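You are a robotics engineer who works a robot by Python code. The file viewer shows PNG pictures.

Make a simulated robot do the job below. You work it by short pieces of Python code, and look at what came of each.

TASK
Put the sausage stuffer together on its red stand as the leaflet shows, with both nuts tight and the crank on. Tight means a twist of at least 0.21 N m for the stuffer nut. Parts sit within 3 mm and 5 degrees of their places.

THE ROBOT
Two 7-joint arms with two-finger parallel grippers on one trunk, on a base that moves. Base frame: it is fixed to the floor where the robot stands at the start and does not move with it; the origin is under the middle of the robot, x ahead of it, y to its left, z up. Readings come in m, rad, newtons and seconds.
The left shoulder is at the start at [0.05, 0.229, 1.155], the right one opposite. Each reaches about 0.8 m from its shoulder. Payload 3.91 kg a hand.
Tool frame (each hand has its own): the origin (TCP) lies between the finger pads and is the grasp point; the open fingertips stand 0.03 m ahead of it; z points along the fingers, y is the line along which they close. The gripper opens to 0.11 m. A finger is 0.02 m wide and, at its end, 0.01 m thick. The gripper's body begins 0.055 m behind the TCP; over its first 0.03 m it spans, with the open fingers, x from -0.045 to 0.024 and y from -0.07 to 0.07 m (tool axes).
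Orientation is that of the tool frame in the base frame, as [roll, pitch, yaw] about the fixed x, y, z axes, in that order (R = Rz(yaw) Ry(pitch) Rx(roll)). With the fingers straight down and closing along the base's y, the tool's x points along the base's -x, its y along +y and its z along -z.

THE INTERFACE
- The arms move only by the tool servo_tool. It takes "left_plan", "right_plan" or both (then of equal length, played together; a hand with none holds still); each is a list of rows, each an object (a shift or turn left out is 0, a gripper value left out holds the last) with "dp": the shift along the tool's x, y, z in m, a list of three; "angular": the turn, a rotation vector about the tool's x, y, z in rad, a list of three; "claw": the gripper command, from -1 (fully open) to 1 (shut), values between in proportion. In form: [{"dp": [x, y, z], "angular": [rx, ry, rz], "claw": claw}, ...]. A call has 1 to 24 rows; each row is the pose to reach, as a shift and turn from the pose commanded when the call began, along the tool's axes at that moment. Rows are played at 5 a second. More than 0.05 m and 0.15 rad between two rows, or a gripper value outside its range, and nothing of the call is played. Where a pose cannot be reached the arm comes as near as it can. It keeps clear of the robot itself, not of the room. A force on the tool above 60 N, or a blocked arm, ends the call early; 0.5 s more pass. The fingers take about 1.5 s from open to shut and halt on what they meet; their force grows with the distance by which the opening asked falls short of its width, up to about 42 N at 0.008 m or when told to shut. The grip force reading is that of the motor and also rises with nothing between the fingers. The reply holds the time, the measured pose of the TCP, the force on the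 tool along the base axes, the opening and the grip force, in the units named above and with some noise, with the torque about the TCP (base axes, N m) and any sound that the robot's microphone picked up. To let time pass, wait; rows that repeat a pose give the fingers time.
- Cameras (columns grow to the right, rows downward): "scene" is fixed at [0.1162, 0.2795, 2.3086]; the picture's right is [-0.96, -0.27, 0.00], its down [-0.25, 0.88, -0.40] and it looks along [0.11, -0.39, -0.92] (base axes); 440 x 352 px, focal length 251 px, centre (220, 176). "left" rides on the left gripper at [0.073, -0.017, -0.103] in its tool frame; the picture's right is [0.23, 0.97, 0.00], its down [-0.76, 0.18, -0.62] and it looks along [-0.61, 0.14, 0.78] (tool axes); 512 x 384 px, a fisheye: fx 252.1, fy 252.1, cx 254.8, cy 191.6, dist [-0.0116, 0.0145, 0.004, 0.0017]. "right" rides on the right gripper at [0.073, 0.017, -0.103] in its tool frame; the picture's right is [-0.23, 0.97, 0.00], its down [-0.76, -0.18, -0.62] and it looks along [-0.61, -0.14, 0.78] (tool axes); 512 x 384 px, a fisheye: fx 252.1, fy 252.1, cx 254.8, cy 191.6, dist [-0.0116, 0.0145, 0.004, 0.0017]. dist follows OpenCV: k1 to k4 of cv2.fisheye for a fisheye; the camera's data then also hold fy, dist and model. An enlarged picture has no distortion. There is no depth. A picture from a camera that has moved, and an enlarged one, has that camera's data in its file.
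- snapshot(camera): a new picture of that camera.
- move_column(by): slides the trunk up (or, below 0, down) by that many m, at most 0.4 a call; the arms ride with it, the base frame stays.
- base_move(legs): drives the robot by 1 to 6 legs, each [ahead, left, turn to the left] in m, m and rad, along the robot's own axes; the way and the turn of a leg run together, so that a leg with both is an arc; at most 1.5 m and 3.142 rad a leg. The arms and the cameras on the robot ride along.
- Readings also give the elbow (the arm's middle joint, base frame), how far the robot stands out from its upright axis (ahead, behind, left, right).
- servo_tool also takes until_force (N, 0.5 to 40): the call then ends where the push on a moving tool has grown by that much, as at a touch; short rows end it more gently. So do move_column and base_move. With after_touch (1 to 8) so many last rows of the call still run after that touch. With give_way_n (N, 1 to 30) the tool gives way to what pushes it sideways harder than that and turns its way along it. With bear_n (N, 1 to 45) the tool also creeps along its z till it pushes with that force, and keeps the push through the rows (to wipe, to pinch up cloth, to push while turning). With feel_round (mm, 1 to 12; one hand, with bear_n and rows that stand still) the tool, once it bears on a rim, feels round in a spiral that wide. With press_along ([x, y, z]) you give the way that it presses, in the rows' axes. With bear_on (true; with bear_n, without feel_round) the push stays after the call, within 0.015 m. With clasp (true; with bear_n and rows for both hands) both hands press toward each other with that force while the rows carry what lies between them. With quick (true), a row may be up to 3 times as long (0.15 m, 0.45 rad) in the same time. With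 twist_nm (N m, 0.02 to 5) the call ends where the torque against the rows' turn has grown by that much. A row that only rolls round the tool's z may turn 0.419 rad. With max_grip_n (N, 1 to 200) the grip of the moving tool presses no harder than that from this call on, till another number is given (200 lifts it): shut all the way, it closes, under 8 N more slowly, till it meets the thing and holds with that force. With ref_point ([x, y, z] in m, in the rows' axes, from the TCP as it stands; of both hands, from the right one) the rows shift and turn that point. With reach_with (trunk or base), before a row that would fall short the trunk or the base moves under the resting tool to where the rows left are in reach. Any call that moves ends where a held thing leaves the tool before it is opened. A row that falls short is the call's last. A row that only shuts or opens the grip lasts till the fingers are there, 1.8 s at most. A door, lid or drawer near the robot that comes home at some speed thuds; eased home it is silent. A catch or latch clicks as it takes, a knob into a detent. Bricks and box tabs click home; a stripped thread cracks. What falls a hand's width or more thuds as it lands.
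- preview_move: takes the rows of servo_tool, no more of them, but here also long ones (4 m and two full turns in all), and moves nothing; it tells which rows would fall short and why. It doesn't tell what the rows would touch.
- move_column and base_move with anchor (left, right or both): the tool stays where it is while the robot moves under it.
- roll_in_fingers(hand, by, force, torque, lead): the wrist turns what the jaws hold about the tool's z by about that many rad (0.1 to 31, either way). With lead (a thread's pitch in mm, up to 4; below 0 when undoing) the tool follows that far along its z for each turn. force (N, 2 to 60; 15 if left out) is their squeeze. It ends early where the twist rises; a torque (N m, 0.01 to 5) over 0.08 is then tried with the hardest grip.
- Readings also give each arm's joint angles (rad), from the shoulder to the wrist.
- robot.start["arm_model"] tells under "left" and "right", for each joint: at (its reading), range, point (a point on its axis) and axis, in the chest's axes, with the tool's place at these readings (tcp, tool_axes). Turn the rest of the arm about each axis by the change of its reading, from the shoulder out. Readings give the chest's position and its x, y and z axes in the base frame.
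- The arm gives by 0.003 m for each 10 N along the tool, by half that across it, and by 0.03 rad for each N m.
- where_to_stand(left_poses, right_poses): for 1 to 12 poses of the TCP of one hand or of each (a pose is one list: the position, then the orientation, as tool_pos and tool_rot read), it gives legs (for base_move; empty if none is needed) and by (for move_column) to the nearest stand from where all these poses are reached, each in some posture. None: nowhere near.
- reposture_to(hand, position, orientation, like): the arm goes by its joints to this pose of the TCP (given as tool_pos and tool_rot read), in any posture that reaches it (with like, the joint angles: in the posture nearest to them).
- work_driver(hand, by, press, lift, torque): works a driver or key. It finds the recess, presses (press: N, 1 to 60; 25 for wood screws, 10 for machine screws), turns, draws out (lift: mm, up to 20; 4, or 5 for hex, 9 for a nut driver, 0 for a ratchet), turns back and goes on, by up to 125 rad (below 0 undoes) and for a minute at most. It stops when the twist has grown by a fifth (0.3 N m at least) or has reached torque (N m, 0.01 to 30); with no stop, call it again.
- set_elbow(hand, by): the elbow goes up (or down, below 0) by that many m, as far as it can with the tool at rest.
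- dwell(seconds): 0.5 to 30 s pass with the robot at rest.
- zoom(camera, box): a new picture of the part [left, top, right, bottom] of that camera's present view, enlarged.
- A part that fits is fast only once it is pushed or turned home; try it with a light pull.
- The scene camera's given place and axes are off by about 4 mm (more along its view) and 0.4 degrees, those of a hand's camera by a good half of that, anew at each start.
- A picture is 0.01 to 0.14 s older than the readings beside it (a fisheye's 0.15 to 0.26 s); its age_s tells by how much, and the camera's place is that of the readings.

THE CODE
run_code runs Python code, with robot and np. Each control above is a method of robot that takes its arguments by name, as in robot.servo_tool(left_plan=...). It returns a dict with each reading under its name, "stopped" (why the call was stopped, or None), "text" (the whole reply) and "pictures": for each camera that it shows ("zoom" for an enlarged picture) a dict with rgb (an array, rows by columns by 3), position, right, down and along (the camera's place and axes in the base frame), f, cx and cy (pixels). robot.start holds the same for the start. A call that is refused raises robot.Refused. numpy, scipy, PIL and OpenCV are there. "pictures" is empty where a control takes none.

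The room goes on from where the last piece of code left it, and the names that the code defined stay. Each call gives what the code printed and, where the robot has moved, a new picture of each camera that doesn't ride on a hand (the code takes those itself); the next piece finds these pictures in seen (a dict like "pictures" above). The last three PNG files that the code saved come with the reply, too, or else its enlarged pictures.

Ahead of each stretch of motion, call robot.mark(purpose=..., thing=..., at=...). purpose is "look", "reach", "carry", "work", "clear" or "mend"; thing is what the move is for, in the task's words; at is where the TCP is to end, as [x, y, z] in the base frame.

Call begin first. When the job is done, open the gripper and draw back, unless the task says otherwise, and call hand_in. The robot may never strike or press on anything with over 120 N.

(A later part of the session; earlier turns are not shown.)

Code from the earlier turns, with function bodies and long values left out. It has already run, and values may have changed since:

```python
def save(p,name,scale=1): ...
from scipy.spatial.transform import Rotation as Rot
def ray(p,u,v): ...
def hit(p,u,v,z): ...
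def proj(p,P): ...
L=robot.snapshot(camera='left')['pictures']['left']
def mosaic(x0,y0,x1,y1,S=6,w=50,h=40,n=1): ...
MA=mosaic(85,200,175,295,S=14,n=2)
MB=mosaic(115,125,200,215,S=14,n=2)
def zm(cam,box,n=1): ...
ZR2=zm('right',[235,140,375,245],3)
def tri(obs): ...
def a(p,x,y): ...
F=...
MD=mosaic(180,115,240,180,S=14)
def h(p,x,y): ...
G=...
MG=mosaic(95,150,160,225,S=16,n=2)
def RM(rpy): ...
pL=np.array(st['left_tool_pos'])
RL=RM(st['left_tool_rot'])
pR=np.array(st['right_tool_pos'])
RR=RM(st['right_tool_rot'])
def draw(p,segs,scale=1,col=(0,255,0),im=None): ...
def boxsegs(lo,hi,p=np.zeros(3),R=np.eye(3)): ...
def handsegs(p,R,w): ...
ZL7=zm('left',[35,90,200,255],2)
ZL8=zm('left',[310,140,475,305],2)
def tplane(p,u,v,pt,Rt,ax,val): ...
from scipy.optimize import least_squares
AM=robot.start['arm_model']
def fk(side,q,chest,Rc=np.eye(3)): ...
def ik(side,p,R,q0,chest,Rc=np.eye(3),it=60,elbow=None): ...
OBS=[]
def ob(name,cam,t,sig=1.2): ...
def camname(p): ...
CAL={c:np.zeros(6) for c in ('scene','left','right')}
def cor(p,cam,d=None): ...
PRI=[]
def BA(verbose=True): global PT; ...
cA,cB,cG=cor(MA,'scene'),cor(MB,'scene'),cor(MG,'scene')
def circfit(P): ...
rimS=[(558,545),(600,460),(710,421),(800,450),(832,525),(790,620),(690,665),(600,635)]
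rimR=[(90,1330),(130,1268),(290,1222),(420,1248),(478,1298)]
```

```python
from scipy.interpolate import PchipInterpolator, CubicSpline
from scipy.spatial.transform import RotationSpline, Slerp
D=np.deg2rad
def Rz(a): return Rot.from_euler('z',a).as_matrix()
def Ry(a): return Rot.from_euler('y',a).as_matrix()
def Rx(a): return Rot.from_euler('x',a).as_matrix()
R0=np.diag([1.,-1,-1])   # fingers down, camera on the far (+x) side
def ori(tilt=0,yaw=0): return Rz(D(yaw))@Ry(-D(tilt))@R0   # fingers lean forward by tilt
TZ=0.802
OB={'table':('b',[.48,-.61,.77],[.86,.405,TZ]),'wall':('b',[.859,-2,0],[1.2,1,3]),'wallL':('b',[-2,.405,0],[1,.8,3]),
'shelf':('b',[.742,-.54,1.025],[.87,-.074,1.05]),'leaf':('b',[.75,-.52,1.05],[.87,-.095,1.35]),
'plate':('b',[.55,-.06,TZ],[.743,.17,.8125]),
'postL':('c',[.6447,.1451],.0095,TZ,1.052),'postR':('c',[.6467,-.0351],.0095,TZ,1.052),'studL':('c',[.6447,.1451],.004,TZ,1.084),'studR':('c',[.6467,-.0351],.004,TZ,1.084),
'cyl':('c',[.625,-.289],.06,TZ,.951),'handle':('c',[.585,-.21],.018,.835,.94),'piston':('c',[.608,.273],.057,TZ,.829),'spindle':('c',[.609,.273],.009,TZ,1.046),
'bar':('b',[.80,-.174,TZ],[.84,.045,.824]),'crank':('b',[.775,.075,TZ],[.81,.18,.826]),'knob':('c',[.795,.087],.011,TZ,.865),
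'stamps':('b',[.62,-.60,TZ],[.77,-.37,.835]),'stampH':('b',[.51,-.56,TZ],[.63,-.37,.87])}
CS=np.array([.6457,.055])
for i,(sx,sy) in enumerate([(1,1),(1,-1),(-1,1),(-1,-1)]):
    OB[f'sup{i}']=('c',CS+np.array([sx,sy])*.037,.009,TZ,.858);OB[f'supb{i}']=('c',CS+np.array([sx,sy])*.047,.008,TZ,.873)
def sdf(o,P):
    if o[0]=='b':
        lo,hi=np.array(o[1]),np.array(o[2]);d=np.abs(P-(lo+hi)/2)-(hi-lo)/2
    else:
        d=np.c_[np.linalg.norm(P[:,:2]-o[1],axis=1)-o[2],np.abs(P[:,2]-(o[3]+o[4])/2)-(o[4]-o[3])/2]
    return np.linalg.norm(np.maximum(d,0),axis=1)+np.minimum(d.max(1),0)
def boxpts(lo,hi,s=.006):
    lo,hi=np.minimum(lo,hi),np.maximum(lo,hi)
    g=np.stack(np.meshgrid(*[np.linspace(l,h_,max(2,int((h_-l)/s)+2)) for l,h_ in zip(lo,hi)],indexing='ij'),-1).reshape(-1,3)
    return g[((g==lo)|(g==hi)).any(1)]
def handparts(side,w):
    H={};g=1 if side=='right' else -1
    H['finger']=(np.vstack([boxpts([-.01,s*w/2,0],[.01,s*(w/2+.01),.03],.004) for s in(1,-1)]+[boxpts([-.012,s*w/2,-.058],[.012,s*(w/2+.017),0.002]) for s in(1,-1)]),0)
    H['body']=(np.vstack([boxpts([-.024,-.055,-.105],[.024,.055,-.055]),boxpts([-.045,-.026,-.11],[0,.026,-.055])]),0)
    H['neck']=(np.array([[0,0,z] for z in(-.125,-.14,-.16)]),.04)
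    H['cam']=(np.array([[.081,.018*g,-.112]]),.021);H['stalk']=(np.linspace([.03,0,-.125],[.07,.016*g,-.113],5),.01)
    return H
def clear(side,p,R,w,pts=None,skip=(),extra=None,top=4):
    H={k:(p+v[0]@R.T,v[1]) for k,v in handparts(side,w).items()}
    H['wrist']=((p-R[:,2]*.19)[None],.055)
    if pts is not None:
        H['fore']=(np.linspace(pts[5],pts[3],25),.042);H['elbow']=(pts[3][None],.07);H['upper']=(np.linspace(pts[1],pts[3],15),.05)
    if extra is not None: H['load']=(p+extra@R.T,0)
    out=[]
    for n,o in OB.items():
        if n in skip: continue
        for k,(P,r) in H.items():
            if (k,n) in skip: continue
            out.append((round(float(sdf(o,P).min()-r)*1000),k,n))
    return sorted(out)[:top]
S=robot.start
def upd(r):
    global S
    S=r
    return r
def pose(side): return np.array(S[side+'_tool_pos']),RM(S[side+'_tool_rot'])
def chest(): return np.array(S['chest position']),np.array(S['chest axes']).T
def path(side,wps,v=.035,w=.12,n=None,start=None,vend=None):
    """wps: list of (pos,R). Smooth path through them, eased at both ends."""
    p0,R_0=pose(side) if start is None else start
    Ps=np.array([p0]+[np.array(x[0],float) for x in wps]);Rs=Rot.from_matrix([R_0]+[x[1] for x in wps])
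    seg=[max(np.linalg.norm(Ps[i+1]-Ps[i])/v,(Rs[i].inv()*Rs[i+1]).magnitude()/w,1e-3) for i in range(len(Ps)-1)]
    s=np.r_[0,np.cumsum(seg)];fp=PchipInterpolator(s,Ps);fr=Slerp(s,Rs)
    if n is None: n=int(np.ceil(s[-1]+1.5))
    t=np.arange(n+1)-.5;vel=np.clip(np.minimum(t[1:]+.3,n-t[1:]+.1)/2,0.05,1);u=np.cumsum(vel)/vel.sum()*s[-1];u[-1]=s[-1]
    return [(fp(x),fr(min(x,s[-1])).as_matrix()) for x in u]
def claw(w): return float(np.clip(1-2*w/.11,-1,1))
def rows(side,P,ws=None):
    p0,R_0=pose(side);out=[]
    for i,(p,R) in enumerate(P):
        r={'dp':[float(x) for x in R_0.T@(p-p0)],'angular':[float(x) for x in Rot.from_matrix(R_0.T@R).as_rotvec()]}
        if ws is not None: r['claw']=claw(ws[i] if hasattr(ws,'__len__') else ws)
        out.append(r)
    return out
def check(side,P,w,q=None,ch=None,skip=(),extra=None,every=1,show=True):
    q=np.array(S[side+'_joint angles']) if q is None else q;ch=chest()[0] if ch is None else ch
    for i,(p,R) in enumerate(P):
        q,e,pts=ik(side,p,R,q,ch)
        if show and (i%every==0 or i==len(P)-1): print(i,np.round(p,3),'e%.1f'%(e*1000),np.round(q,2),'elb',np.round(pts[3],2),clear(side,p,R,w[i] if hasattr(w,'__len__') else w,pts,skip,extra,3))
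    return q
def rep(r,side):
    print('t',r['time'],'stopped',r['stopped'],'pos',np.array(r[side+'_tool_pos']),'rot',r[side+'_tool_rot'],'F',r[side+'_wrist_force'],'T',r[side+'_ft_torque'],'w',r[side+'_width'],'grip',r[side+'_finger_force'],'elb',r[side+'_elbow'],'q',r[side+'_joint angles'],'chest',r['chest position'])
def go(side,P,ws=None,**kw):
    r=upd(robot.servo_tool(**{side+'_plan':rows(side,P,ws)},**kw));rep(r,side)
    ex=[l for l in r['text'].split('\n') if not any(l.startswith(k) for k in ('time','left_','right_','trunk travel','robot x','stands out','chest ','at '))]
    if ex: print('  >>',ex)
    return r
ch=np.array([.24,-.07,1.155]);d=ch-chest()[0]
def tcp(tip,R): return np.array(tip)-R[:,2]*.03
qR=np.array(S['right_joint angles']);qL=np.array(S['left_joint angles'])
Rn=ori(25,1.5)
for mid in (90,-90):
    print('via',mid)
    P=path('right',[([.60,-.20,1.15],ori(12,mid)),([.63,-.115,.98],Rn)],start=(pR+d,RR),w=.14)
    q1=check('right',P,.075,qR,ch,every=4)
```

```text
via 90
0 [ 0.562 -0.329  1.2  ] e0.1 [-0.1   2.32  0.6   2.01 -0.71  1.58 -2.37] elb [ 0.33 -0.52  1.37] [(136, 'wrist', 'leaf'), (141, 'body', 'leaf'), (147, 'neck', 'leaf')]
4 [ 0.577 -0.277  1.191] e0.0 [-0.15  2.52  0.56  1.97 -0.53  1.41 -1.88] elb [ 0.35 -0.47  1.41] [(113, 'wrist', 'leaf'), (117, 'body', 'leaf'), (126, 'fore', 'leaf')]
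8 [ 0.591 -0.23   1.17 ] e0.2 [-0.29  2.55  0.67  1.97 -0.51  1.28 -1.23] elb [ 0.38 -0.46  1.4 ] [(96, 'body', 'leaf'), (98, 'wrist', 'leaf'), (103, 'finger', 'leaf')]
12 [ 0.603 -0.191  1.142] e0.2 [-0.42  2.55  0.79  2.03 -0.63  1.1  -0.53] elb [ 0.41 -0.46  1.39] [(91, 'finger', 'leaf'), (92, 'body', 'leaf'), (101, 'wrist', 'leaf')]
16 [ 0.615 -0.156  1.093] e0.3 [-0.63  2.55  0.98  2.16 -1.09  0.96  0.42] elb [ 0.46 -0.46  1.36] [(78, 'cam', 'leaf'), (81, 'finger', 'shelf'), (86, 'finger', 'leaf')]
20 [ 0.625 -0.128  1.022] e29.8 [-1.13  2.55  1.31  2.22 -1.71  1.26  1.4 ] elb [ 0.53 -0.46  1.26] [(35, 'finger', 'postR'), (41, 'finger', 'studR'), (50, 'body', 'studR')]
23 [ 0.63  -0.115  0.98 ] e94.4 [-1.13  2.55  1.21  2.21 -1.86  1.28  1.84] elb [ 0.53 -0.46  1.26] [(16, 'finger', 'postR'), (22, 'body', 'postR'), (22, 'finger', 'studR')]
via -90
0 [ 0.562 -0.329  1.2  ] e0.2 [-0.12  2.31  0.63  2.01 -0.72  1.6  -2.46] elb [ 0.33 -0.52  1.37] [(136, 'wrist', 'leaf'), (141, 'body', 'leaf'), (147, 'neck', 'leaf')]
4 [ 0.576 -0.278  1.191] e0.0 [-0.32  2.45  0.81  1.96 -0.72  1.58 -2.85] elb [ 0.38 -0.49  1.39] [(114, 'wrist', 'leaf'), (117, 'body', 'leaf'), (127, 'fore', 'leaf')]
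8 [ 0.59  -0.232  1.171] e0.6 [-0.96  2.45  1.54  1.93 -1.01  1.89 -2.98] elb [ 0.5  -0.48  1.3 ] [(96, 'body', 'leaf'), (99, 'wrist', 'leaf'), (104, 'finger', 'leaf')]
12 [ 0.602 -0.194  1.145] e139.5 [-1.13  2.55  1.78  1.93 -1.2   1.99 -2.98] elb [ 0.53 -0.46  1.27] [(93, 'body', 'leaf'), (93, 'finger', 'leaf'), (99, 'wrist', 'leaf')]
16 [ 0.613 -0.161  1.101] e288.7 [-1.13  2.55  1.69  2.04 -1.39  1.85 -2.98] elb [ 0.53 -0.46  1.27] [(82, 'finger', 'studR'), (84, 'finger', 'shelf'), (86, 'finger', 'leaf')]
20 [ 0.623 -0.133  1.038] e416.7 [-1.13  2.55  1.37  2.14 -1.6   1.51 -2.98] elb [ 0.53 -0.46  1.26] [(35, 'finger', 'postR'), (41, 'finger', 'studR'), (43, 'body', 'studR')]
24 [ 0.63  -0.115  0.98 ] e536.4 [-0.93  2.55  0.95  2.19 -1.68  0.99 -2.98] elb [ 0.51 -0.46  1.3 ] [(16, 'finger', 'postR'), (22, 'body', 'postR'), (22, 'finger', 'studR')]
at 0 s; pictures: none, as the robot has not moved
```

```python
def swivel_sols(side,p,R,ch,angs=range(-40,91,15)):
    g=1 if side=='left' else -1
    sh=ch+np.array([.05,.229*g,0]);wr=p-R[:,2]*.19;ax=wr-sh;dist=np.linalg.norm(ax);ax/=dist
    up=np.array([0,0,1.])-ax*ax[2];up/=np.linalg.norm(up);out=np.cross(up,ax)*g
    rad=np.sqrt(max(.305**2-(dist/2)**2,1e-4));res=[]
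    for an in angs:
        el=(sh+wr)/2+rad*(out*np.cos(D(an))+up*np.sin(D(an)))
        best=None
        for j7 in (-2,0,2):
            q0=np.array([1.0,1.0,1.0*-g*-1,1.5,0,1.0,j7]) if False else np.array([1.0,1.0,-.8 if side=='left' else .0,1.6,-.8,1.3,j7])
            q,e,pts=ik(side,p,R,q0,ch,elbow=el,it=50)
            sc=e*10+np.linalg.norm(pts[3]-el)
            if best is None or sc<best[0]: best=(sc,q,e,pts)
        res.append((an,)+best[1:]+(np.linalg.norm(best[3][3]-el),))
    return dist,res
def show_sw(side,p,R,ch,w,skip=(),angs=range(-30,91,20)):
    dist,res=swivel_sols(side,np.array(p),R,ch,angs);print('dist %.3f'%dist)
    for an,q,e,pts,de in res: print(an,'e%.1f de%.0f'%(e*1000,de*1000),np.round(q,2),np.round(pts[3],2),clear(side,np.array(p),R,w,pts,skip,top=3))
print('noz pick');show_sw('right',tcp([.699,-.115,.825],Rn),Rn,ch,.07)
print('noz place');show_sw('right',tcp([.6457,.055,.835],Rn),Rn,ch,.056)
Rg=ori(42,0)
print('gasket');show_sw('right',tcp([.808,-.23,.81],Rg),Rg,ch,.07,skip=[('finger','table')])
P=path('right',[([.60,-.20,1.15],ori(12,90)),([.63,-.115,.98],Rn)],start=(pR+d,RR),w=.14)
pv=robot.preview_move(right_plan=rows('right',[(p-d,R) for p,R in P][-24:]));print(pv['text'])
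```

```text
noz pick
dist 0.387
-30 e0.0 de8 [ 0.89  0.4  -1.25  1.9  -2.58  1.65  1.25] [ 0.52 -0.4   0.98] [(2, 'fore', 'cyl'), (13, 'finger', 'plate'), (17, 'body', 'postR')]
-10 e0.0 de8 [ 1.19  0.44 -1.58  1.9  -2.39  1.47  1.48] [ 0.56 -0.41  1.05] [(13, 'finger', 'plate'), (17, 'body', 'postR'), (19, 'finger', 'table')]
10 e0.0 de8 [ 1.49  0.39 -1.92  1.9  -2.23  1.26  1.68] [ 0.58 -0.4   1.12] [(13, 'finger', 'plate'), (17, 'body', 'postR'), (19, 'finger', 'table')]
30 e0.0 de8 [ 1.75  0.26 -2.21  1.9  -2.11  1.02  1.86] [ 0.59 -0.36  1.2 ] [(13, 'finger', 'plate'), (17, 'body', 'postR'), (19, 'finger', 'table')]
50 e0.0 de8 [ 1.96  0.06 -2.45  1.9  -2.02  0.76  2.03] [ 0.58 -0.31  1.26] [(13, 'finger', 'plate'), (17, 'body', 'postR'), (19, 'finger', 'table')]
70 e8.8 de41 [ 2.04 -0.05 -2.55  1.9  -2.    0.63  2.13] [ 0.57 -0.27  1.28] [(13, 'finger', 'plate'), (17, 'body', 'postR'), (19, 'finger', 'table')]
90 e32.1 de105 [ 2.07 -0.09 -2.55  1.9  -1.99  0.59  2.16] [ 0.57 -0.26  1.29] [(13, 'finger', 'plate'), (17, 'body', 'postR'), (19, 'finger', 'table')]
noz place
dist 0.455
-30 e0.0 de7 [ 1.01 -0.11 -1.45  1.59 -2.57  1.73  1.52] [ 0.55 -0.25  0.99] [(-19, 'elbow', 'cyl'), (-7, 'elbow', 'handle'), (1, 'upper', 'cyl')]
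-10 e0.0 de7 [ 1.26 -0.11 -1.68  1.59 -2.32  1.57  1.71] [ 0.58 -0.25  1.06] [(3, 'finger', 'sup2'), (5, 'finger', 'sup3'), (7, 'finger', 'supb2')]
10 e0.0 de7 [ 1.5  -0.16 -1.89  1.59 -2.09  1.37  1.86] [ 0.59 -0.23  1.13] [(3, 'finger', 'sup2'), (5, 'finger', 'sup3'), (7, 'finger', 'supb2')]
30 e0.0 de7 [ 1.73 -0.26 -2.09  1.59 -1.89  1.14  1.97] [ 0.58 -0.2   1.19] [(3, 'finger', 'sup2'), (5, 'finger', 'sup3'), (7, 'finger', 'supb2')]
50 e3.0 de10 [ 1.92 -0.38 -2.26  1.59 -1.7   0.91  2.03] [ 0.56 -0.17  1.24] [(3, 'finger', 'sup2'), (5, 'finger', 'sup3'), (7, 'finger', 'supb2')]
70 e23.6 de71 [ 1.97 -0.38 -2.29  1.6  -1.65  0.86  2.04] [ 0.55 -0.17  1.25] [(3, 'finger', 'sup2'), (5, 'finger', 'sup3'), (7, 'finger', 'supb2')]
90 e40.0 de135 [ 2.   -0.38 -2.32  1.6  -1.61  0.81  2.05] [ 0.55 -0.17  1.26] [(3, 'finger', 'sup2'), (5, 'finger', 'sup3'), (7, 'finger', 'supb2')]
gasket
dist 0.419
-30 e1.2 de8 [ 0.72  0.61 -1.04  1.76 -2.84  1.23  1.02] [ 0.47 -0.46  0.96] [(-31, 'wrist', 'cyl'), (-24, 'fore', 'cyl'), (-19, 'neck', 'cyl')]
-10 e0.0 de8 [ 1.01  0.69 -1.43  1.76 -2.74  1.14  1.28] [ 0.5  -0.48  1.02] [(-31, 'wrist', 'cyl'), (-19, 'neck', 'cyl'), (-18, 'fore', 'cyl')]
10 e0.0 de10 [ 1.33  0.67 -1.86  1.76 -2.66  1.03  1.55] [ 0.54 -0.48  1.09] [(-31, 'wrist', 'cyl'), (-19, 'neck', 'cyl'), (-18, 'fore', 'cyl')]
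30 e0.0 de10 [ 1.62  0.55 -2.25  1.76 -2.61  0.89  1.84] [ 0.56 -0.45  1.16] [(-31, 'wrist', 'cyl'), (-19, 'neck', 'cyl'), (-18, 'fore', 'cyl')]
50 e0.6 de14 [ 1.81  0.37 -2.55  1.77 -2.61  0.76  2.14] [ 0.58 -0.4   1.21] [(-31, 'wrist', 'cyl'), (-19, 'neck', 'cyl'), (-17, 'fore', 'cyl')]
70 e6.5 de86 [ 1.81  0.36 -2.55  1.77 -2.61  0.76  2.15] [ 0.58 -0.4   1.21] [(-31, 'wrist', 'cyl'), (-19, 'neck', 'cyl'), (-15, 'fore', 'cyl')]
90 e13.3 de157 [ 1.82  0.35 -2.55  1.77 -2.61  0.76  2.16] [ 0.58 -0.39  1.21] [(-31, 'wrist', 'cyl'), (-19, 'neck', 'cyl'), (-11, 'fore', 'cyl')]
right hand would fall short: row 21, 22, 23, 24 (row 21: joint 1, 2 at its end (1 is at the shoulder); short by 0.013 m and 0.087 rad; another posture of the arm reaches the last pose; with reach_with the robot looks for a place from which the rows are in reach)
at 0 s; pictures: scene
```

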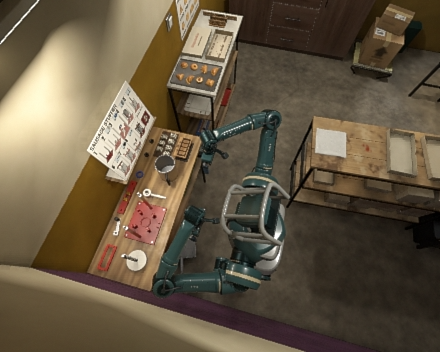

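```python
print('gasket search')
res=[]
for t in range(30,61,5):
    for y in range(-70,-9,10):
        R=ori(t,y);p=tcp([.808,-.23,.803+.01*np.sin(D(t))],R)
        c=clear('right',p,R,.066,skip=[('finger','table')],top=2);c2=clear('right',p+[0,0,.02],R,.05,skip=[('finger','table')],top=1)
        res.append((min(c[0][0],c2[0][0]),t,y,c,c2))
for r in sorted(res,key=lambda r:-r[0])[:6]:print(r)
def rmargin(side,q):
    rg=np.array(AM[side]['range']);m=np.minimum(q-rg[:,0],rg[:,1]-q);return m.min(),int(m.argmin())+1
for ch in (np.array([.22,-.07,1.22]),np.array([.22,-.07,1.27])):
    print('=== chest',ch)
    print('piston pick');show_sw('left',[.609,.273,1.045],ori(0,0),ch,.04,skip=['spindle'],angs=(-30,0,30,50,70))
    print('piston high');show_sw('left',[.60,.15,1.27],ori(0,0),ch,.04,skip=['spindle'],angs=(-30,0,30,50,70))
    print('crank');show_sw('left',[.787,.164,.835],ori(0,90),ch,.05,skip=['crank','piston','spindle'],angs=(0,30,50,70))
```

```text
gasket search
(1, 45, -20, [(1, 'finger', 'bar'), (5, 'wrist', 'cyl')], [(13, 'wrist', 'cyl')])
(1, 50, -60, [(2, 'finger', 'bar'), (11, 'finger', 'wall')], [(1, 'wrist', 'shelf')])
(0, 35, -20, [(1, 'finger', 'bar'), (9, 'wrist', 'shelf')], [(0, 'wrist', 'shelf')])
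(0, 35, -10, [(0, 'wrist', 'cyl'), (7, 'finger', 'bar')], [(5, 'wrist', 'shelf')])
(0, 40, -20, [(0, 'finger', 'bar'), (9, 'wrist', 'cyl')], [(14, 'cam', 'shelf')])
(0, 45, -40, [(0, 'finger', 'bar'), (18, 'finger', 'wall')], [(11, 'wrist', 'shelf')])
=== chest [ 0.22 -0.07  1.22]
piston pick
dist 0.358
-30 e1.1 de17 [ 0.71  1.09 -0.46  2.02 -1.78  1.99  0.67] [0.38 0.43 1.12] [(-95, 'elbow', 'wallL'), (-75, 'upper', 'wallL'), (-67, 'fore', 'wallL')]
0 e0.0 de20 [ 1.43  1.31 -1.36  2.02 -1.57  1.65  0.71] [0.37 0.45 1.21] [(-118, 'elbow', 'wallL'), (-98, 'upper', 'wallL'), (-90, 'fore', 'wallL')]
30 e0.0 de81 [ 2.2   1.25 -2.25  2.02 -1.43  1.43  0.7 ] [0.37 0.45 1.28] [(-113, 'elbow', 'wallL'), (-93, 'upper', 'wallL'), (-85, 'fore', 'wallL')]
50 e0.2 de130 [ 2.43  1.16 -2.55  2.02 -1.35  1.3   0.67] [0.37 0.44 1.31] [(-104, 'elbow', 'wallL'), (-84, 'upper', 'wallL'), (-76, 'fore', 'wallL')]
70 e0.9 de211 [ 2.43  1.16 -2.55  2.02 -1.35  1.3   0.67] [0.37 0.44 1.31] [(-104, 'elbow', 'wallL'), (-84, 'upper', 'wallL'), (-76, 'fore', 'wallL')]
piston high
dist 0.408
-30 e16.5 de86 [ 2.02  0.85 -1.34  1.81 -1.1   1.99  1.11] [0.47 0.38 1.32] [(-44, 'elbow', 'wallL'), (-24, 'upper', 'wallL'), (-16, 'fore', 'wallL')]
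0 e0.0 de8 [ 2.17  0.86 -1.53  1.81 -1.05  1.94  1.05] [0.45 0.38 1.34] [(-47, 'elbow', 'wallL'), (-27, 'upper', 'wallL'), (-19, 'fore', 'wallL')]
30 e0.0 de11 [ 2.7   0.74 -2.24  1.81 -0.8   1.62  0.81] [0.38 0.36 1.43] [(-22, 'elbow', 'wallL'), (-2, 'upper', 'wallL'), (6, 'fore', 'wallL')]
50 e0.6 de21 [ 2.9   0.57 -2.55  1.81 -0.61  1.47  0.63] [0.35 0.32 1.47] [(17, 'elbow', 'wallL'), (37, 'upper', 'wallL'), (45, 'fore', 'wallL')]
70 e3.4 de97 [ 2.9   0.57 -2.55  1.81 -0.61  1.47  0.63] [0.35 0.32 1.48] [(19, 'elbow', 'wallL'), (39, 'upper', 'wallL'), (47, 'fore', 'wallL')]
crank
dist 0.553
0 e0.0 de7 [ 1.19  0.51 -1.53  1.02 -1.78  1.28  2.1 ] [0.53 0.29 1.12] [(3, 'finger', 'table'), (9, 'finger', 'plate'), (17, 'body', 'wall')]
30 e0.0 de20 [ 1.41  0.47 -1.99  1.02 -1.43  1.07  2.11] [0.55 0.28 1.17] [(3, 'finger', 'table'), (9, 'finger', 'plate'), (17, 'body', 'wall')]
50 e0.0 de30 [ 1.53  0.4  -2.28  1.02 -1.17  0.95  2.07] [0.56 0.27 1.19] [(3, 'finger', 'table'), (9, 'finger', 'plate'), (17, 'body', 'wall')]
70 e0.0 de45 [ 1.61  0.32 -2.51  1.02 -0.92  0.85  2.  ] [0.57 0.25 1.21] [(3, 'finger', 'table'), (9, 'finger', 'plate'), (17, 'body', 'wall')]
=== chest [ 0.22 -0.07  1.27]
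piston pick
dist 0.359
-30 e0.0 de9 [ 0.5   1.02 -0.36  2.02 -1.94  1.94  0.61] [0.37 0.42 1.13] [(-85, 'elbow', 'wallL'), (-65, 'upper', 'wallL'), (-57, 'fore', 'wallL')]
0 e0.0 de14 [ 1.23  1.3  -1.3   2.02 -1.68  1.56  0.71] [0.37 0.45 1.24] [(-117, 'elbow', 'wallL'), (-97, 'upper', 'wallL'), (-89, 'fore', 'wallL')]
30 e0.0 de75 [ 2.    1.26 -2.19  2.02 -1.54  1.33  0.71] [0.38 0.45 1.31] [(-114, 'elbow', 'wallL'), (-94, 'upper', 'wallL'), (-86, 'fore', 'wallL')]
50 e0.0 de118 [ 2.28  1.16 -2.55  2.02 -1.45  1.18  0.7 ] [0.38 0.44 1.35] [(-103, 'elbow', 'wallL'), (-83, 'upper', 'wallL'), (-75, 'fore', 'wallL')]
70 e0.9 de199 [ 2.28  1.16 -2.55  2.02 -1.45  1.18  0.7 ] [0.38 0.44 1.35] [(-103, 'elbow', 'wallL'), (-83, 'upper', 'wallL'), (-75, 'fore', 'wallL')]
piston high
dist 0.381
-30 e11.7 de72 [ 1.8   0.88 -1.2   1.93 -1.22  1.99  1.15] [0.47 0.39 1.32] [(-52, 'elbow', 'wallL'), (-32, 'upper', 'wallL'), (-24, 'fore', 'wallL')]
0 e0.0 de9 [ 2.05  0.92 -1.52  1.93 -1.13  1.86  1.08] [0.45 0.39 1.37] [(-58, 'elbow', 'wallL'), (-38, 'upper', 'wallL'), (-30, 'fore', 'wallL')]
30 e0.0 de12 [ 2.64  0.78 -2.27  1.93 -0.87  1.51  0.86] [0.39 0.37 1.47] [(-32, 'elbow', 'wallL'), (-12, 'upper', 'wallL'), (-4, 'fore', 'wallL')]
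50 e1.2 de30 [ 2.83  0.63 -2.55  1.93 -0.71  1.35  0.7 ] [0.37 0.33 1.51] [(4, 'elbow', 'wallL'), (24, 'upper', 'wallL'), (32, 'fore', 'wallL')]
70 e5.4 de109 [ 2.83  0.62 -2.55  1.93 -0.7   1.35  0.7 ] [0.36 0.33 1.51] [(6, 'elbow', 'wallL'), (26, 'upper', 'wallL'), (34, 'fore', 'wallL')]
crank
dist 0.572
0 e0.0 de8 [ 1.1   0.43 -1.5   0.85 -1.82  1.19  2.03] [0.53 0.27 1.14] [(3, 'finger', 'table'), (9, 'finger', 'plate'), (17, 'body', 'wall')]
30 e0.0 de25 [ 1.26  0.41 -1.89  0.85 -1.5   1.05  2.04] [0.55 0.26 1.17] [(3, 'finger', 'table'), (9, 'finger', 'plate'), (17, 'body', 'wall')]
50 e0.0 de39 [ 1.34  0.37 -2.12  0.85 -1.29  0.96  2.02] [0.56 0.26 1.19] [(3, 'finger', 'table'), (9, 'finger', 'plate'), (17, 'body', 'wall')]
70 e0.0 de56 [ 1.41  0.33 -2.31  0.85 -1.11  0.89  1.99] [0.56 0.24 1.21] [(3, 'finger', 'table'), (9, 'finger', 'plate'), (17, 'body', 'wall')]
at 0 s; pictures: none, as the robot has not moved
```

```python
OB['bar']=('b',[.80,-.174,TZ],[.84,.045,.816]);OB['brass']=('b',[.805,-.094,TZ],[.835,-.035,.824])
def lean(t,yaw):  # closing along x(yawed); hand leans toward +y by t; camera on the upper side
    return ori(t,yaw)
def keyposes():
    K=[]
    def add(n,tip,R,w,h,skip=(),scene=None): K.append((n,tcp(tip,R),R,w,h,list(skip)+[('finger','table')],scene))
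    add('noz pre',[.62,-.115,.95],ori(25,1.5),.07,1.155)
    add('noz',[.699,-.115,.828],ori(25,1.5),.065,1.155)
    add('noz place',[.6457,.055,.84],ori(25,.6),.056,1.155)
    add('via',[.58,-.05,.92],ori(35,-15),.06,1.155)
    add('gask',[.808,-.23,.81],ori(45,-30),.06,1.155)
    add('via',[.58,-.05,.92],ori(45,-15),.06,1.155)
    add('gask place',[.6457,.055,.86],ori(45,0),.056,1.155)
    add('via',[.55,-.05,1.02],ori(10,-30),.04,1.155)
    add('cyl',[.569,-.27,.91],ori(0,-109),.03,1.155,['cyl'])
    add('cyl place',[.604,.013,.965],ori(0,-45),.02,1.155,[], 'cyl')
    add('via',[.54,.15,1.12],ori(0,-20),.04,1.27)
    add('piston',[.609,.273,1.015],ori(0,0),.04,1.27,['spindle'])
    add('piston hi',[.55,.15,1.24],ori(0,0),.02,1.27,['spindle'],'piston')
    add('piston in',[.6457,.055,1.07],ori(0,0),.02,1.27,['spindle'])
    add('via',[.72,.05,1.15],ori(10,-60),.07,1.27)
    add('bar pre',[.80,.0,.92],ori(25,-90),.07,1.27)
    add('bar',[.802,-.064,.809],ori(25,-90),.072,1.27,['bar','brass'])
    add('bar up',[.785,-.0,1.0],ori(25,-90),.04,1.27,['bar','brass'])
    add('bar up',[.76,.05,1.13],ori(25,-90),.04,1.27,['bar','brass'],'bar')
    add('bar place',[.6457,.055,1.06],ori(25,-90),.046,1.27,['spindle','barP'])
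    add('via',[.60,-.15,1.13],ori(30,-50),.05,1.2)
    add('via',[.66,-.28,.92],ori(42,-30),.05,1.12)
    add('nut1',[.815,-.375,.814],ori(42,-30),.05,1.12)
    add('nut2',[.822,-.484,.814],ori(42,-30),.05,1.12)
    add('regrip',[.66,-.25,.808],ori(0,-30),.04,1.12)
    add('via',[.62,-.2,1.1],ori(0,-30),.04,1.2)
    add('nutR',[.6467,-.035,1.07],ori(0,-30),.04,1.2,['studR'])
    add('nutL',[.6447,.145,1.07],ori(0,-30),.04,1.2,['studL'])
    add('via',[.76,.2,1.1],ori(20,-80),.04,1.27)
    add('crank',[.787,.164,.812],ori(25,-97),.05,1.27,['crank'])
    return K
OB0=dict(OB)
def simul(bx,by,byaw,verbose=True):
    OB.clear();OB.update(OB0);q=qL.copy();Rc=Rz(D(byaw));prev=None;worst=[]
    for n,p,R,w,hh,skip,scene in keyposes():
        if scene=='cyl': OB['cyl']=('c',CS,.06,.858,1.008);OB['handle']=('c',CS+[-.088,0],.018,.89,.995);skip=skip+[('finger','cyl')]
        if scene=='piston': del OB['piston'];OB['spindle']=('c',CS,.009,.86,1.105)
        if scene=='bar': del OB['bar'],OB['brass'];OB['barP']=('b',[.626,-.055,1.052],[.666,.165,1.066])
        c=np.array([bx,by,hh])
        if prev is None: pp,RR_,_,_=fk('left',q,c,Rc);prev=(pp,RR_,hh)
        sl=Slerp([0,1],Rot.from_matrix([prev[1],R]))
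        for t in np.linspace(0,1,9)[1:]:
            c[2]=prev[2]+(hh-prev[2])*t
            q,e,pts=ik('left',prev[0]+(p-prev[0])*t,sl(t).as_matrix(),q,c,Rc,it=15)
        prev=(p,R,hh)
        cl=clear('left',p,R,w,pts,skip,top=2)
        if verbose: print('%-10s e%.0f m%.2f j%d'%((n,e*1000)+rmargin('left',q)),np.round(q,1),np.round(pts[3],2),cl)
    OB.clear();OB.update(OB0)
simul(.21,-.20,-20)
```

```text
noz pre    e398 m0.02 j4 [ 2.2  0.9 -2.3  2.5 -1.9  1.3 -3. ] [0.58 0.16 1.27] [(30, 'finger', 'postR'), (35, 'finger', 'studR')]
noz        e416 m0.02 j3 [ 2.3  0.2 -2.5  2.2 -1.6  0.5 -3. ] [ 0.58 -0.03  1.35] [(17, 'body', 'postR'), (17, 'finger', 'plate')]
noz place  e600 m0.02 j7 [ 1.8  1.7 -2.3  2.4 -2.4  1.2 -3. ] [0.42 0.3  1.13] [(6, 'finger', 'sup2'), (6, 'finger', 'sup3')]
via        e411 m0.02 j2 [-0.8  2.5 -0.4  2.5 -2.8  1.4 -3. ] [0.58 0.1  1.32] [(43, 'finger', 'postR'), (44, 'finger', 'supb3')]
gask       e399 m0.02 j1 [-1.1  2.5  0.2  1.9 -2.8  0.9 -3. ] [0.62 0.08 1.25] [(-39, 'fore', 'postR'), (-33, 'fore', 'studR')]
via        e389 m0.02 j1 [-1.1  2.5 -0.3  2.5 -2.8  2.  -3. ] [0.62 0.09 1.25] [(43, 'finger', 'supb3'), (44, 'finger', 'postR')]
gask place e258 m0.02 j2 [-1.1  2.5 -0.4  2.5 -2.8  1.5 -3. ] [0.62 0.09 1.25] [(7, 'finger', 'supb2'), (7, 'finger', 'supb3')]
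via        e336 m0.02 j2 [ 0.1  2.5 -0.1  2.3 -2.8 -0.9 -3. ] [0.38 0.17 1.41] [(64, 'finger', 'postR'), (68, 'body', 'studR')]
cyl        e590 m0.02 j1 [-1.1  2.5  1.1  1.3 -2.8 -2.  -3. ] [0.62 0.06 1.26] [(-100, 'fore', 'leaf'), (0, 'fore', 'wall')]
cyl place  e426 m0.02 j2 [-0.3  2.5 -0.2  2.  -2.8 -1.1 -3. ] [0.49 0.13 1.39] [(12, 'cam', 'studR'), (19, 'stalk', 'studR')]
via        e426 m0.02 j2 [ 0.1  2.5 -0.8  2.  -2.8 -1.3 -3. ] [0.39 0.17 1.52] [(93, 'finger', 'studL'), (105, 'finger', 'postL')]
piston     e373 m0.02 j5 [-0.3  2.4 -1.   1.7 -2.8 -0.8 -3. ] [0.48 0.19 1.47] [(63, 'fore', 'wallL'), (72, 'body', 'studL')]
piston hi  e347 m0.02 j2 [ 0.3  2.5 -0.7  1.8 -2.8 -1.6 -3. ] [0.34 0.19 1.51] [(139, 'fore', 'wallL'), (144, 'elbow', 'wallL')]
piston in  e273 m0.02 j2 [-0.4  2.5 -0.5  2.1 -2.8 -0.7 -3. ] [0.5  0.13 1.49] [(61, 'finger', 'studL'), (61, 'finger', 'studR')]
via        e461 m0.02 j5 [-0.4  2.5 -0.   1.4 -2.8 -1.6 -3. ] [0.51 0.13 1.49] [(14, 'fore', 'wall'), (51, 'finger', 'spindle')]
bar pre    e624 m0.02 j1 [-1.1  2.5  0.5  0.7 -2.8 -1.8 -3. ] [0.62 0.09 1.36] [(-96, 'fore', 'wall'), (4, 'body', 'wall')]
bar        e672 m0.02 j1 [-1.1  2.5  0.5  0.8 -2.8 -1.6 -3. ] [0.62 0.08 1.36] [(-92, 'fore', 'wall'), (2, 'body', 'wall')]
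bar up     e593 m0.02 j1 [-1.1  2.5  0.4  0.8 -2.8 -1.8 -3. ] [0.62 0.09 1.36] [(-93, 'fore', 'wall'), (19, 'body', 'wall')]
bar up     e556 m0.02 j5 [-1.   2.4  0.5  0.8 -2.8 -2.  -3. ] [0.59 0.12 1.39] [(-77, 'fore', 'wall'), (44, 'body', 'wall')]
bar place  e603 m0.02 j1 [-1.1  2.   1.   1.  -2.8 -2.  -3. ] [0.56 0.21 1.32] [(-37, 'fore', 'wall'), (35, 'body', 'studL')]
via        e535 m0.02 j5 [-0.7  1.7  1.4  1.9 -2.8 -1.7 -3. ] [0.49 0.26 1.25] [(70, 'elbow', 'wallL'), (89, 'finger', 'barP')]
via        e338 m0.02 j2 [-0.6  2.5  0.4  2.4 -2.8  0.6 -3. ] [0.55 0.1  1.32] [(29, 'fore', 'barP'), (43, 'fore', 'studR')]
nut1       e463 m0.02 j1 [-1.1  2.5  0.3  1.8 -2.8  0.7 -3. ] [0.62 0.07 1.21] [(-37, 'fore', 'barP'), (-19, 'fore', 'postR')]
nut2       e572 m0.02 j1 [-1.1  2.5  0.4  1.7 -2.7  0.8 -3. ] [0.62 0.07 1.21] [(-23, 'fore', 'shelf'), (-12, 'fore', 'barP')]
regrip     e366 m0.02 j2 [-0.9  2.5  0.2  1.8 -2.8 -0.4 -3. ] [0.6  0.08 1.26] [(-15, 'fore', 'barP'), (-3, 'fore', 'spindle')]
via        e308 m0.02 j2 [-0.3  2.5  0.2  1.9 -2.8 -1.1 -3. ] [0.48 0.13 1.44] [(22, 'fore', 'leaf'), (30, 'cam', 'leaf')]
nutR       e342 m0.02 j2 [-0.3  2.5 -0.1  1.8 -2.8 -1.2 -3. ] [0.48 0.13 1.44] [(4, 'finger', 'barP'), (21, 'finger', 'postR')]
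nutL       e407 m0.02 j2 [-0.2  2.5 -0.5  1.6 -2.8 -1.4 -3. ] [0.46 0.15 1.44] [(4, 'finger', 'barP'), (21, 'finger', 'postL')]
via        e599 m0.02 j5 [-1.   2.3  0.   0.6 -2.8 -2.  -3. ] [0.59 0.15 1.36] [(-50, 'fore', 'wall'), (46, 'body', 'wall')]
crank      e851 m0.02 j6 [-1.1  2.   0.9  0.3 -2.6 -2.  -3. ] [0.57 0.19 1.33] [(-32, 'fore', 'wallL'), (6, 'wrist', 'wall')]
at 0 s; pictures: none, as the robot has not moved
```

```python
kp0=keyposes
def keyposes():
    R=ori(10,90);return [('flip',np.array([.56,-.15,1.12]),R,.09,1.155,[],None)]+kp0()
simul(.17,-.20,-15)
```

```text
flip       e23 m0.02 j6 [ 1.8  0.6 -1.3  2.  -1.2  2.  -3. ] [0.57 0.1  1.22] [(91, 'elbow', 'studL'), (101, 'finger', 'studR')]
noz pre    e409 m0.02 j3 [ 2.4  0.5 -2.5  2.3 -1.8  0.9 -3. ] [0.5  0.11 1.34] [(30, 'finger', 'postR'), (35, 'finger', 'studR')]
noz        e472 m0.02 j3 [ 2.1  0.3 -2.5  1.9 -1.6  0.6 -3. ] [0.55 0.02 1.3 ] [(17, 'body', 'postR'), (17, 'finger', 'plate')]
noz place  e671 m0.02 j3 [ 2.4  1.3 -2.5  2.2 -1.8  0.9 -3. ] [0.43 0.27 1.22] [(6, 'finger', 'sup2'), (6, 'finger', 'sup3')]
via        e665 m0.02 j3 [ 2.6  1.5 -2.5  2.5 -2.1  1.  -3. ] [0.39 0.3  1.18] [(40, 'elbow', 'wallL'), (43, 'finger', 'postR')]
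gask       e338 m0.02 j3 [ 2.1  0.  -2.5  1.6 -2.8  0.2 -3. ] [ 0.55 -0.07  1.28] [(5, 'finger', 'bar'), (25, 'finger', 'wall')]
via        e390 m0.02 j1 [ 2.9  0.4 -2.5  2.5 -2.8  0.5 -3. ] [0.38 0.1  1.44] [(43, 'finger', 'supb3'), (44, 'finger', 'postR')]
gask place e525 m0.02 j1 [ 2.9  0.6 -2.5  2.5 -2.8  0.3 -3. ] [0.39 0.15 1.41] [(7, 'finger', 'supb2'), (7, 'finger', 'supb3')]
via        e346 m0.02 j1 [ 2.9  0.4 -2.5  2.4 -2.8 -1.  -3. ] [0.38 0.1  1.44] [(64, 'finger', 'postR'), (68, 'body', 'studR')]
cyl        e464 m0.02 j3 [ 2.3 -0.3 -2.5  1.4 -2.8 -1.3 -3. ] [ 0.49 -0.14  1.33] [(33, 'finger', 'handle'), (55, 'body', 'handle')]
cyl place  e498 m0.02 j3 [ 2.8  0.9 -2.5  1.8 -2.8 -1.8 -3. ] [0.41 0.22 1.34] [(12, 'cam', 'studR'), (19, 'stalk', 'studR')]
via        e638 m0.02 j5 [ 1.8  1.9 -1.2  1.3 -2.8 -2.  -3. ] [0.29 0.32 1.26] [(-63, 'fore', 'wallL'), (16, 'elbow', 'wallL')]
piston     e336 m0.02 j5 [-0.5  2.4 -0.7  1.6 -2.8 -0.8 -3. ] [0.46 0.18 1.46] [(70, 'fore', 'wallL'), (72, 'body', 'studL')]
piston hi  e317 m0.02 j2 [ 0.1  2.5 -0.5  1.7 -2.8 -1.5 -3. ] [0.33 0.18 1.52] [(133, 'fore', 'wallL'), (151, 'elbow', 'wallL')]
piston in  e267 m0.02 j2 [-0.5  2.5 -0.3  1.8 -2.8 -0.8 -3. ] [0.47 0.14 1.48] [(61, 'finger', 'studL'), (61, 'finger', 'studR')]
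via        e455 m0.02 j2 [-0.7  2.5  0.1  1.  -2.8 -1.7 -3. ] [0.5  0.13 1.45] [(18, 'fore', 'wall'), (51, 'finger', 'spindle')]
bar pre    e628 m0.02 j1 [-1.1  2.5  0.5  0.5 -2.8 -1.8 -3. ] [0.56 0.11 1.37] [(-39, 'fore', 'wall'), (4, 'body', 'wall')]
bar        e690 m0.02 j1 [-1.1  2.5  0.6  0.6 -2.8 -1.7 -3. ] [0.56 0.1  1.37] [(-40, 'fore', 'wall'), (2, 'body', 'wall')]
bar up     e591 m0.02 j1 [-1.1  2.5  0.4  0.5 -2.8 -1.9 -3. ] [0.56 0.11 1.36] [(-39, 'fore', 'wall'), (19, 'body', 'wall')]
bar up     e568 m0.02 j2 [-1.1  2.5  0.3  0.5 -2.8 -2.  -3. ] [0.56 0.11 1.36] [(-37, 'fore', 'wall'), (44, 'body', 'wall')]
bar place  e592 m0.02 j5 [-1.1  2.3  0.8  0.9 -2.8 -2.  -3. ] [0.53 0.17 1.35] [(-8, 'fore', 'wall'), (35, 'body', 'studL')]
via        e355 m0.02 j2 [-0.1  2.5  0.2  2.1 -2.8 -0.7 -3. ] [0.37 0.16 1.45] [(89, 'finger', 'barP'), (95, 'finger', 'studR')]
via        e372 m0.02 j2 [-0.7  2.5  0.4  2.2 -2.8  0.5 -3. ] [0.5  0.12 1.3 ] [(16, 'fore', 'barP'), (35, 'fore', 'studR')]
nut1       e519 m0.02 j1 [-1.1  2.5  0.4  1.7 -2.8  0.6 -3. ] [0.56 0.11 1.21] [(-46, 'fore', 'barP'), (-34, 'fore', 'cyl')]
nut2       e616 m0.02 j1 [-1.1  2.5  0.5  1.6 -2.8  0.7 -3. ] [0.56 0.11 1.21] [(-44, 'fore', 'barP'), (-22, 'fore', 'spindle')]
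regrip     e408 m0.02 j2 [-1.   2.5  0.2  1.7 -2.8 -0.5 -3. ] [0.54 0.11 1.24] [(-48, 'fore', 'spindle'), (-43, 'fore', 'barP')]
via        e335 m0.02 j2 [-0.5  2.5  0.3  1.7 -2.8 -1.1 -3. ] [0.45 0.14 1.42] [(30, 'cam', 'leaf'), (51, 'stalk', 'leaf')]
nutR       e348 m0.02 j2 [-0.5  2.5  0.   1.6 -2.8 -1.3 -3. ] [0.45 0.14 1.42] [(4, 'finger', 'barP'), (21, 'finger', 'postR')]
nutL       e390 m0.02 j2 [-0.4  2.5 -0.3  1.4 -2.8 -1.4 -3. ] [0.44 0.15 1.42] [(4, 'finger', 'barP'), (21, 'finger', 'postL')]
via        e587 m0.02 j1 [-1.1  2.4  0.   0.4 -2.8 -1.9 -3. ] [0.54 0.14 1.35] [(-6, 'fore', 'wall'), (46, 'body', 'wall')]
crank      e804 m0.02 j4 [-1.1  2.4  0.9  0.1 -2.7 -2.  -3. ] [0.53 0.17 1.35] [(6, 'wrist', 'wall'), (8, 'body', 'wall')]
at 0 s; pictures: none, as the robot has not moved
```

```python
def keyposes():
    return [('flip',np.array([.52,-.15,1.14]),ori(8,-100),.09,1.155,[],None)]+kp0()
simul(.17,-.20,-15)
```

```text
flip       e0 m0.23 j6 [ 1.8  0.8 -1.2  2.1 -1.1  1.8 -0. ] [0.54 0.16 1.22] [(95, 'elbow', 'studL'), (115, 'upper', 'studL')]
noz pre    e0 m0.19 j4 [ 1.6  0.9 -1.6  2.3 -2.   1.6  1.7] [0.53 0.18 1.15] [(30, 'finger', 'postR'), (35, 'finger', 'studR')]
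noz        e0 m0.56 j4 [ 1.3  0.9 -1.7  2.  -2.3  1.3  1.6] [0.54 0.17 1.1 ] [(7, 'fore', 'postR'), (12, 'fore', 'studR')]
noz place  e0 m0.27 j4 [ 1.3  1.5 -1.8  2.2 -2.3  1.1  1.3] [0.4  0.29 1.14] [(6, 'finger', 'sup2'), (6, 'finger', 'sup3')]
via        e77 m0.02 j4 [ 1.4  1.4 -1.7  2.5 -2.4  1.3  1.4] [0.42 0.28 1.14] [(43, 'finger', 'postR'), (44, 'finger', 'supb3')]
gask       e0 m0.28 j5 [ 1.3  0.6 -1.8  1.5 -2.6  0.7  1.2] [0.56 0.1  1.08] [(-29, 'fore', 'postR'), (-24, 'fore', 'studR')]
via        e119 m0.02 j4 [ 1.3  1.5 -1.8  2.5 -2.8  1.3  1.5] [0.4  0.29 1.14] [(42, 'elbow', 'wallL'), (43, 'finger', 'supb3')]
gask place e32 m0.02 j5 [ 1.2  1.6 -1.8  2.4 -2.8  1.   1.6] [0.38 0.3  1.14] [(7, 'finger', 'supb2'), (7, 'finger', 'supb3')]
via        e0 m0.10 j4 [ 1.7  1.3 -1.3  2.4 -1.4  1.7  0.9] [0.46 0.26 1.17] [(64, 'finger', 'postR'), (68, 'body', 'studR')]
cyl        e0 m0.44 j6 [ 1.5  0.4 -1.6  1.8 -1.6  1.6 -0.2] [0.59 0.03 1.13] [(28, 'elbow', 'studR'), (33, 'finger', 'handle')]
cyl place  e0 m0.35 j6 [ 1.6  1.3 -1.5  2.1 -1.5  1.7  0.3] [0.45 0.27 1.16] [(12, 'cam', 'studR'), (19, 'stalk', 'studR')]
via        e0 m0.21 j6 [ 1.7  1.8 -1.4  2.2 -1.4  1.8  0.3] [0.3  0.32 1.27] [(17, 'elbow', 'wallL'), (37, 'upper', 'wallL')]
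piston     e0 m0.55 j6 [ 1.5  1.8 -1.6  1.7 -1.6  1.5  0.2] [0.31 0.32 1.27] [(18, 'elbow', 'wallL'), (38, 'upper', 'wallL')]
piston hi  e75 m0.02 j6 [ 1.7  1.6 -1.   2.  -1.2  2.   0.8] [0.37 0.31 1.28] [(30, 'elbow', 'wallL'), (50, 'upper', 'wallL')]
piston in  e0 m0.32 j6 [ 1.3  1.3 -1.2  2.  -1.6  1.7  0.9] [0.44 0.27 1.26] [(61, 'finger', 'studL'), (61, 'finger', 'studR')]
via        e0 m0.26 j6 [ 1.5  1.2 -1.1  1.7 -1.5  1.7 -0.3] [0.47 0.25 1.27] [(51, 'finger', 'spindle'), (75, 'cam', 'wall')]
bar pre    e0 m0.75 j6 [ 1.1  0.9 -1.2  1.  -1.4  1.3 -1.3] [0.52 0.18 1.18] [(4, 'body', 'wall'), (4, 'wrist', 'wall')]
bar        e0 m0.67 j4 [ 1.   0.6 -1.2  0.7 -1.4  1.1 -1.4] [0.54 0.1  1.13] [(-33, 'fore', 'spindle'), (-3, 'fore', 'cyl')]
bar up     e0 m0.64 j6 [ 1.2  1.  -1.2  1.2 -1.4  1.4 -1.2] [0.51 0.21 1.21] [(19, 'body', 'wall'), (19, 'wrist', 'wall')]
bar up     e0 m0.36 j6 [ 1.4  1.2 -1.1  1.3 -1.3  1.7 -1.1] [0.49 0.24 1.25] [(44, 'body', 'wall'), (44, 'wrist', 'wall')]
bar place  e0 m0.64 j4 [ 1.2  1.5 -1.2  1.9 -1.2  1.3 -1. ] [0.39 0.3  1.27] [(35, 'body', 'studL'), (36, 'elbow', 'wallL')]
via        e0 m0.22 j4 [ 1.5  1.  -1.   2.3 -1.6  1.5  0.6] [0.51 0.21 1.2 ] [(89, 'finger', 'barP'), (95, 'finger', 'studR')]
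via        e0 m0.40 j4 [ 1.3  0.6 -1.4  2.1 -2.5  1.5  1.2] [0.57 0.09 1.05] [(-24, 'elbow', 'cyl'), (-15, 'elbow', 'handle')]
nut1       e0 m0.40 j5 [ 1.2  0.2 -1.5  1.2 -2.5  0.9  0.9] [ 0.57 -0.03  1.01] [(-15, 'elbow', 'cyl'), (-3, 'finger', 'stamps')]
nut2       e0 m0.06 j2 [ 1.3 -0.3 -1.4  0.3 -2.3  0.8  0.7] [ 0.51 -0.18  1.04] [(1, 'finger', 'stamps'), (12, 'body', 'stamps')]
regrip     e0 m0.39 j6 [ 1.2  0.4 -1.3  1.5 -1.9  1.6  0.8] [0.57 0.04 1.02] [(-49, 'elbow', 'cyl'), (-45, 'elbow', 'handle')]
via        e0 m0.02 j6 [ 1.5  0.5 -1.1  1.8 -1.5  2.   1. ] [0.58 0.07 1.2 ] [(30, 'cam', 'leaf'), (39, 'elbow', 'spindle')]
nutR       e0 m0.06 j6 [ 1.4  1.  -1.1  1.9 -1.5  1.9  0.6] [0.51 0.21 1.18] [(4, 'finger', 'barP'), (21, 'finger', 'postR')]
nutL       e0 m0.13 j6 [ 1.3  1.5 -1.   1.8 -1.5  1.9  0.1] [0.4  0.29 1.2 ] [(4, 'finger', 'barP'), (21, 'finger', 'postL')]
via        e0 m0.32 j6 [ 1.3  1.3 -1.   1.1 -1.4  1.7 -1.3] [0.45 0.26 1.25] [(46, 'body', 'wall'), (55, 'cam', 'wall')]
crank      e21 m0.34 j4 [ 0.9  0.8 -1.1  0.4 -1.3  1.4 -2.1] [0.54 0.12 1.14] [(-17, 'fore', 'barP'), (-16, 'fore', 'studL')]
at 0 s; pictures: none, as the robot has not moved
```

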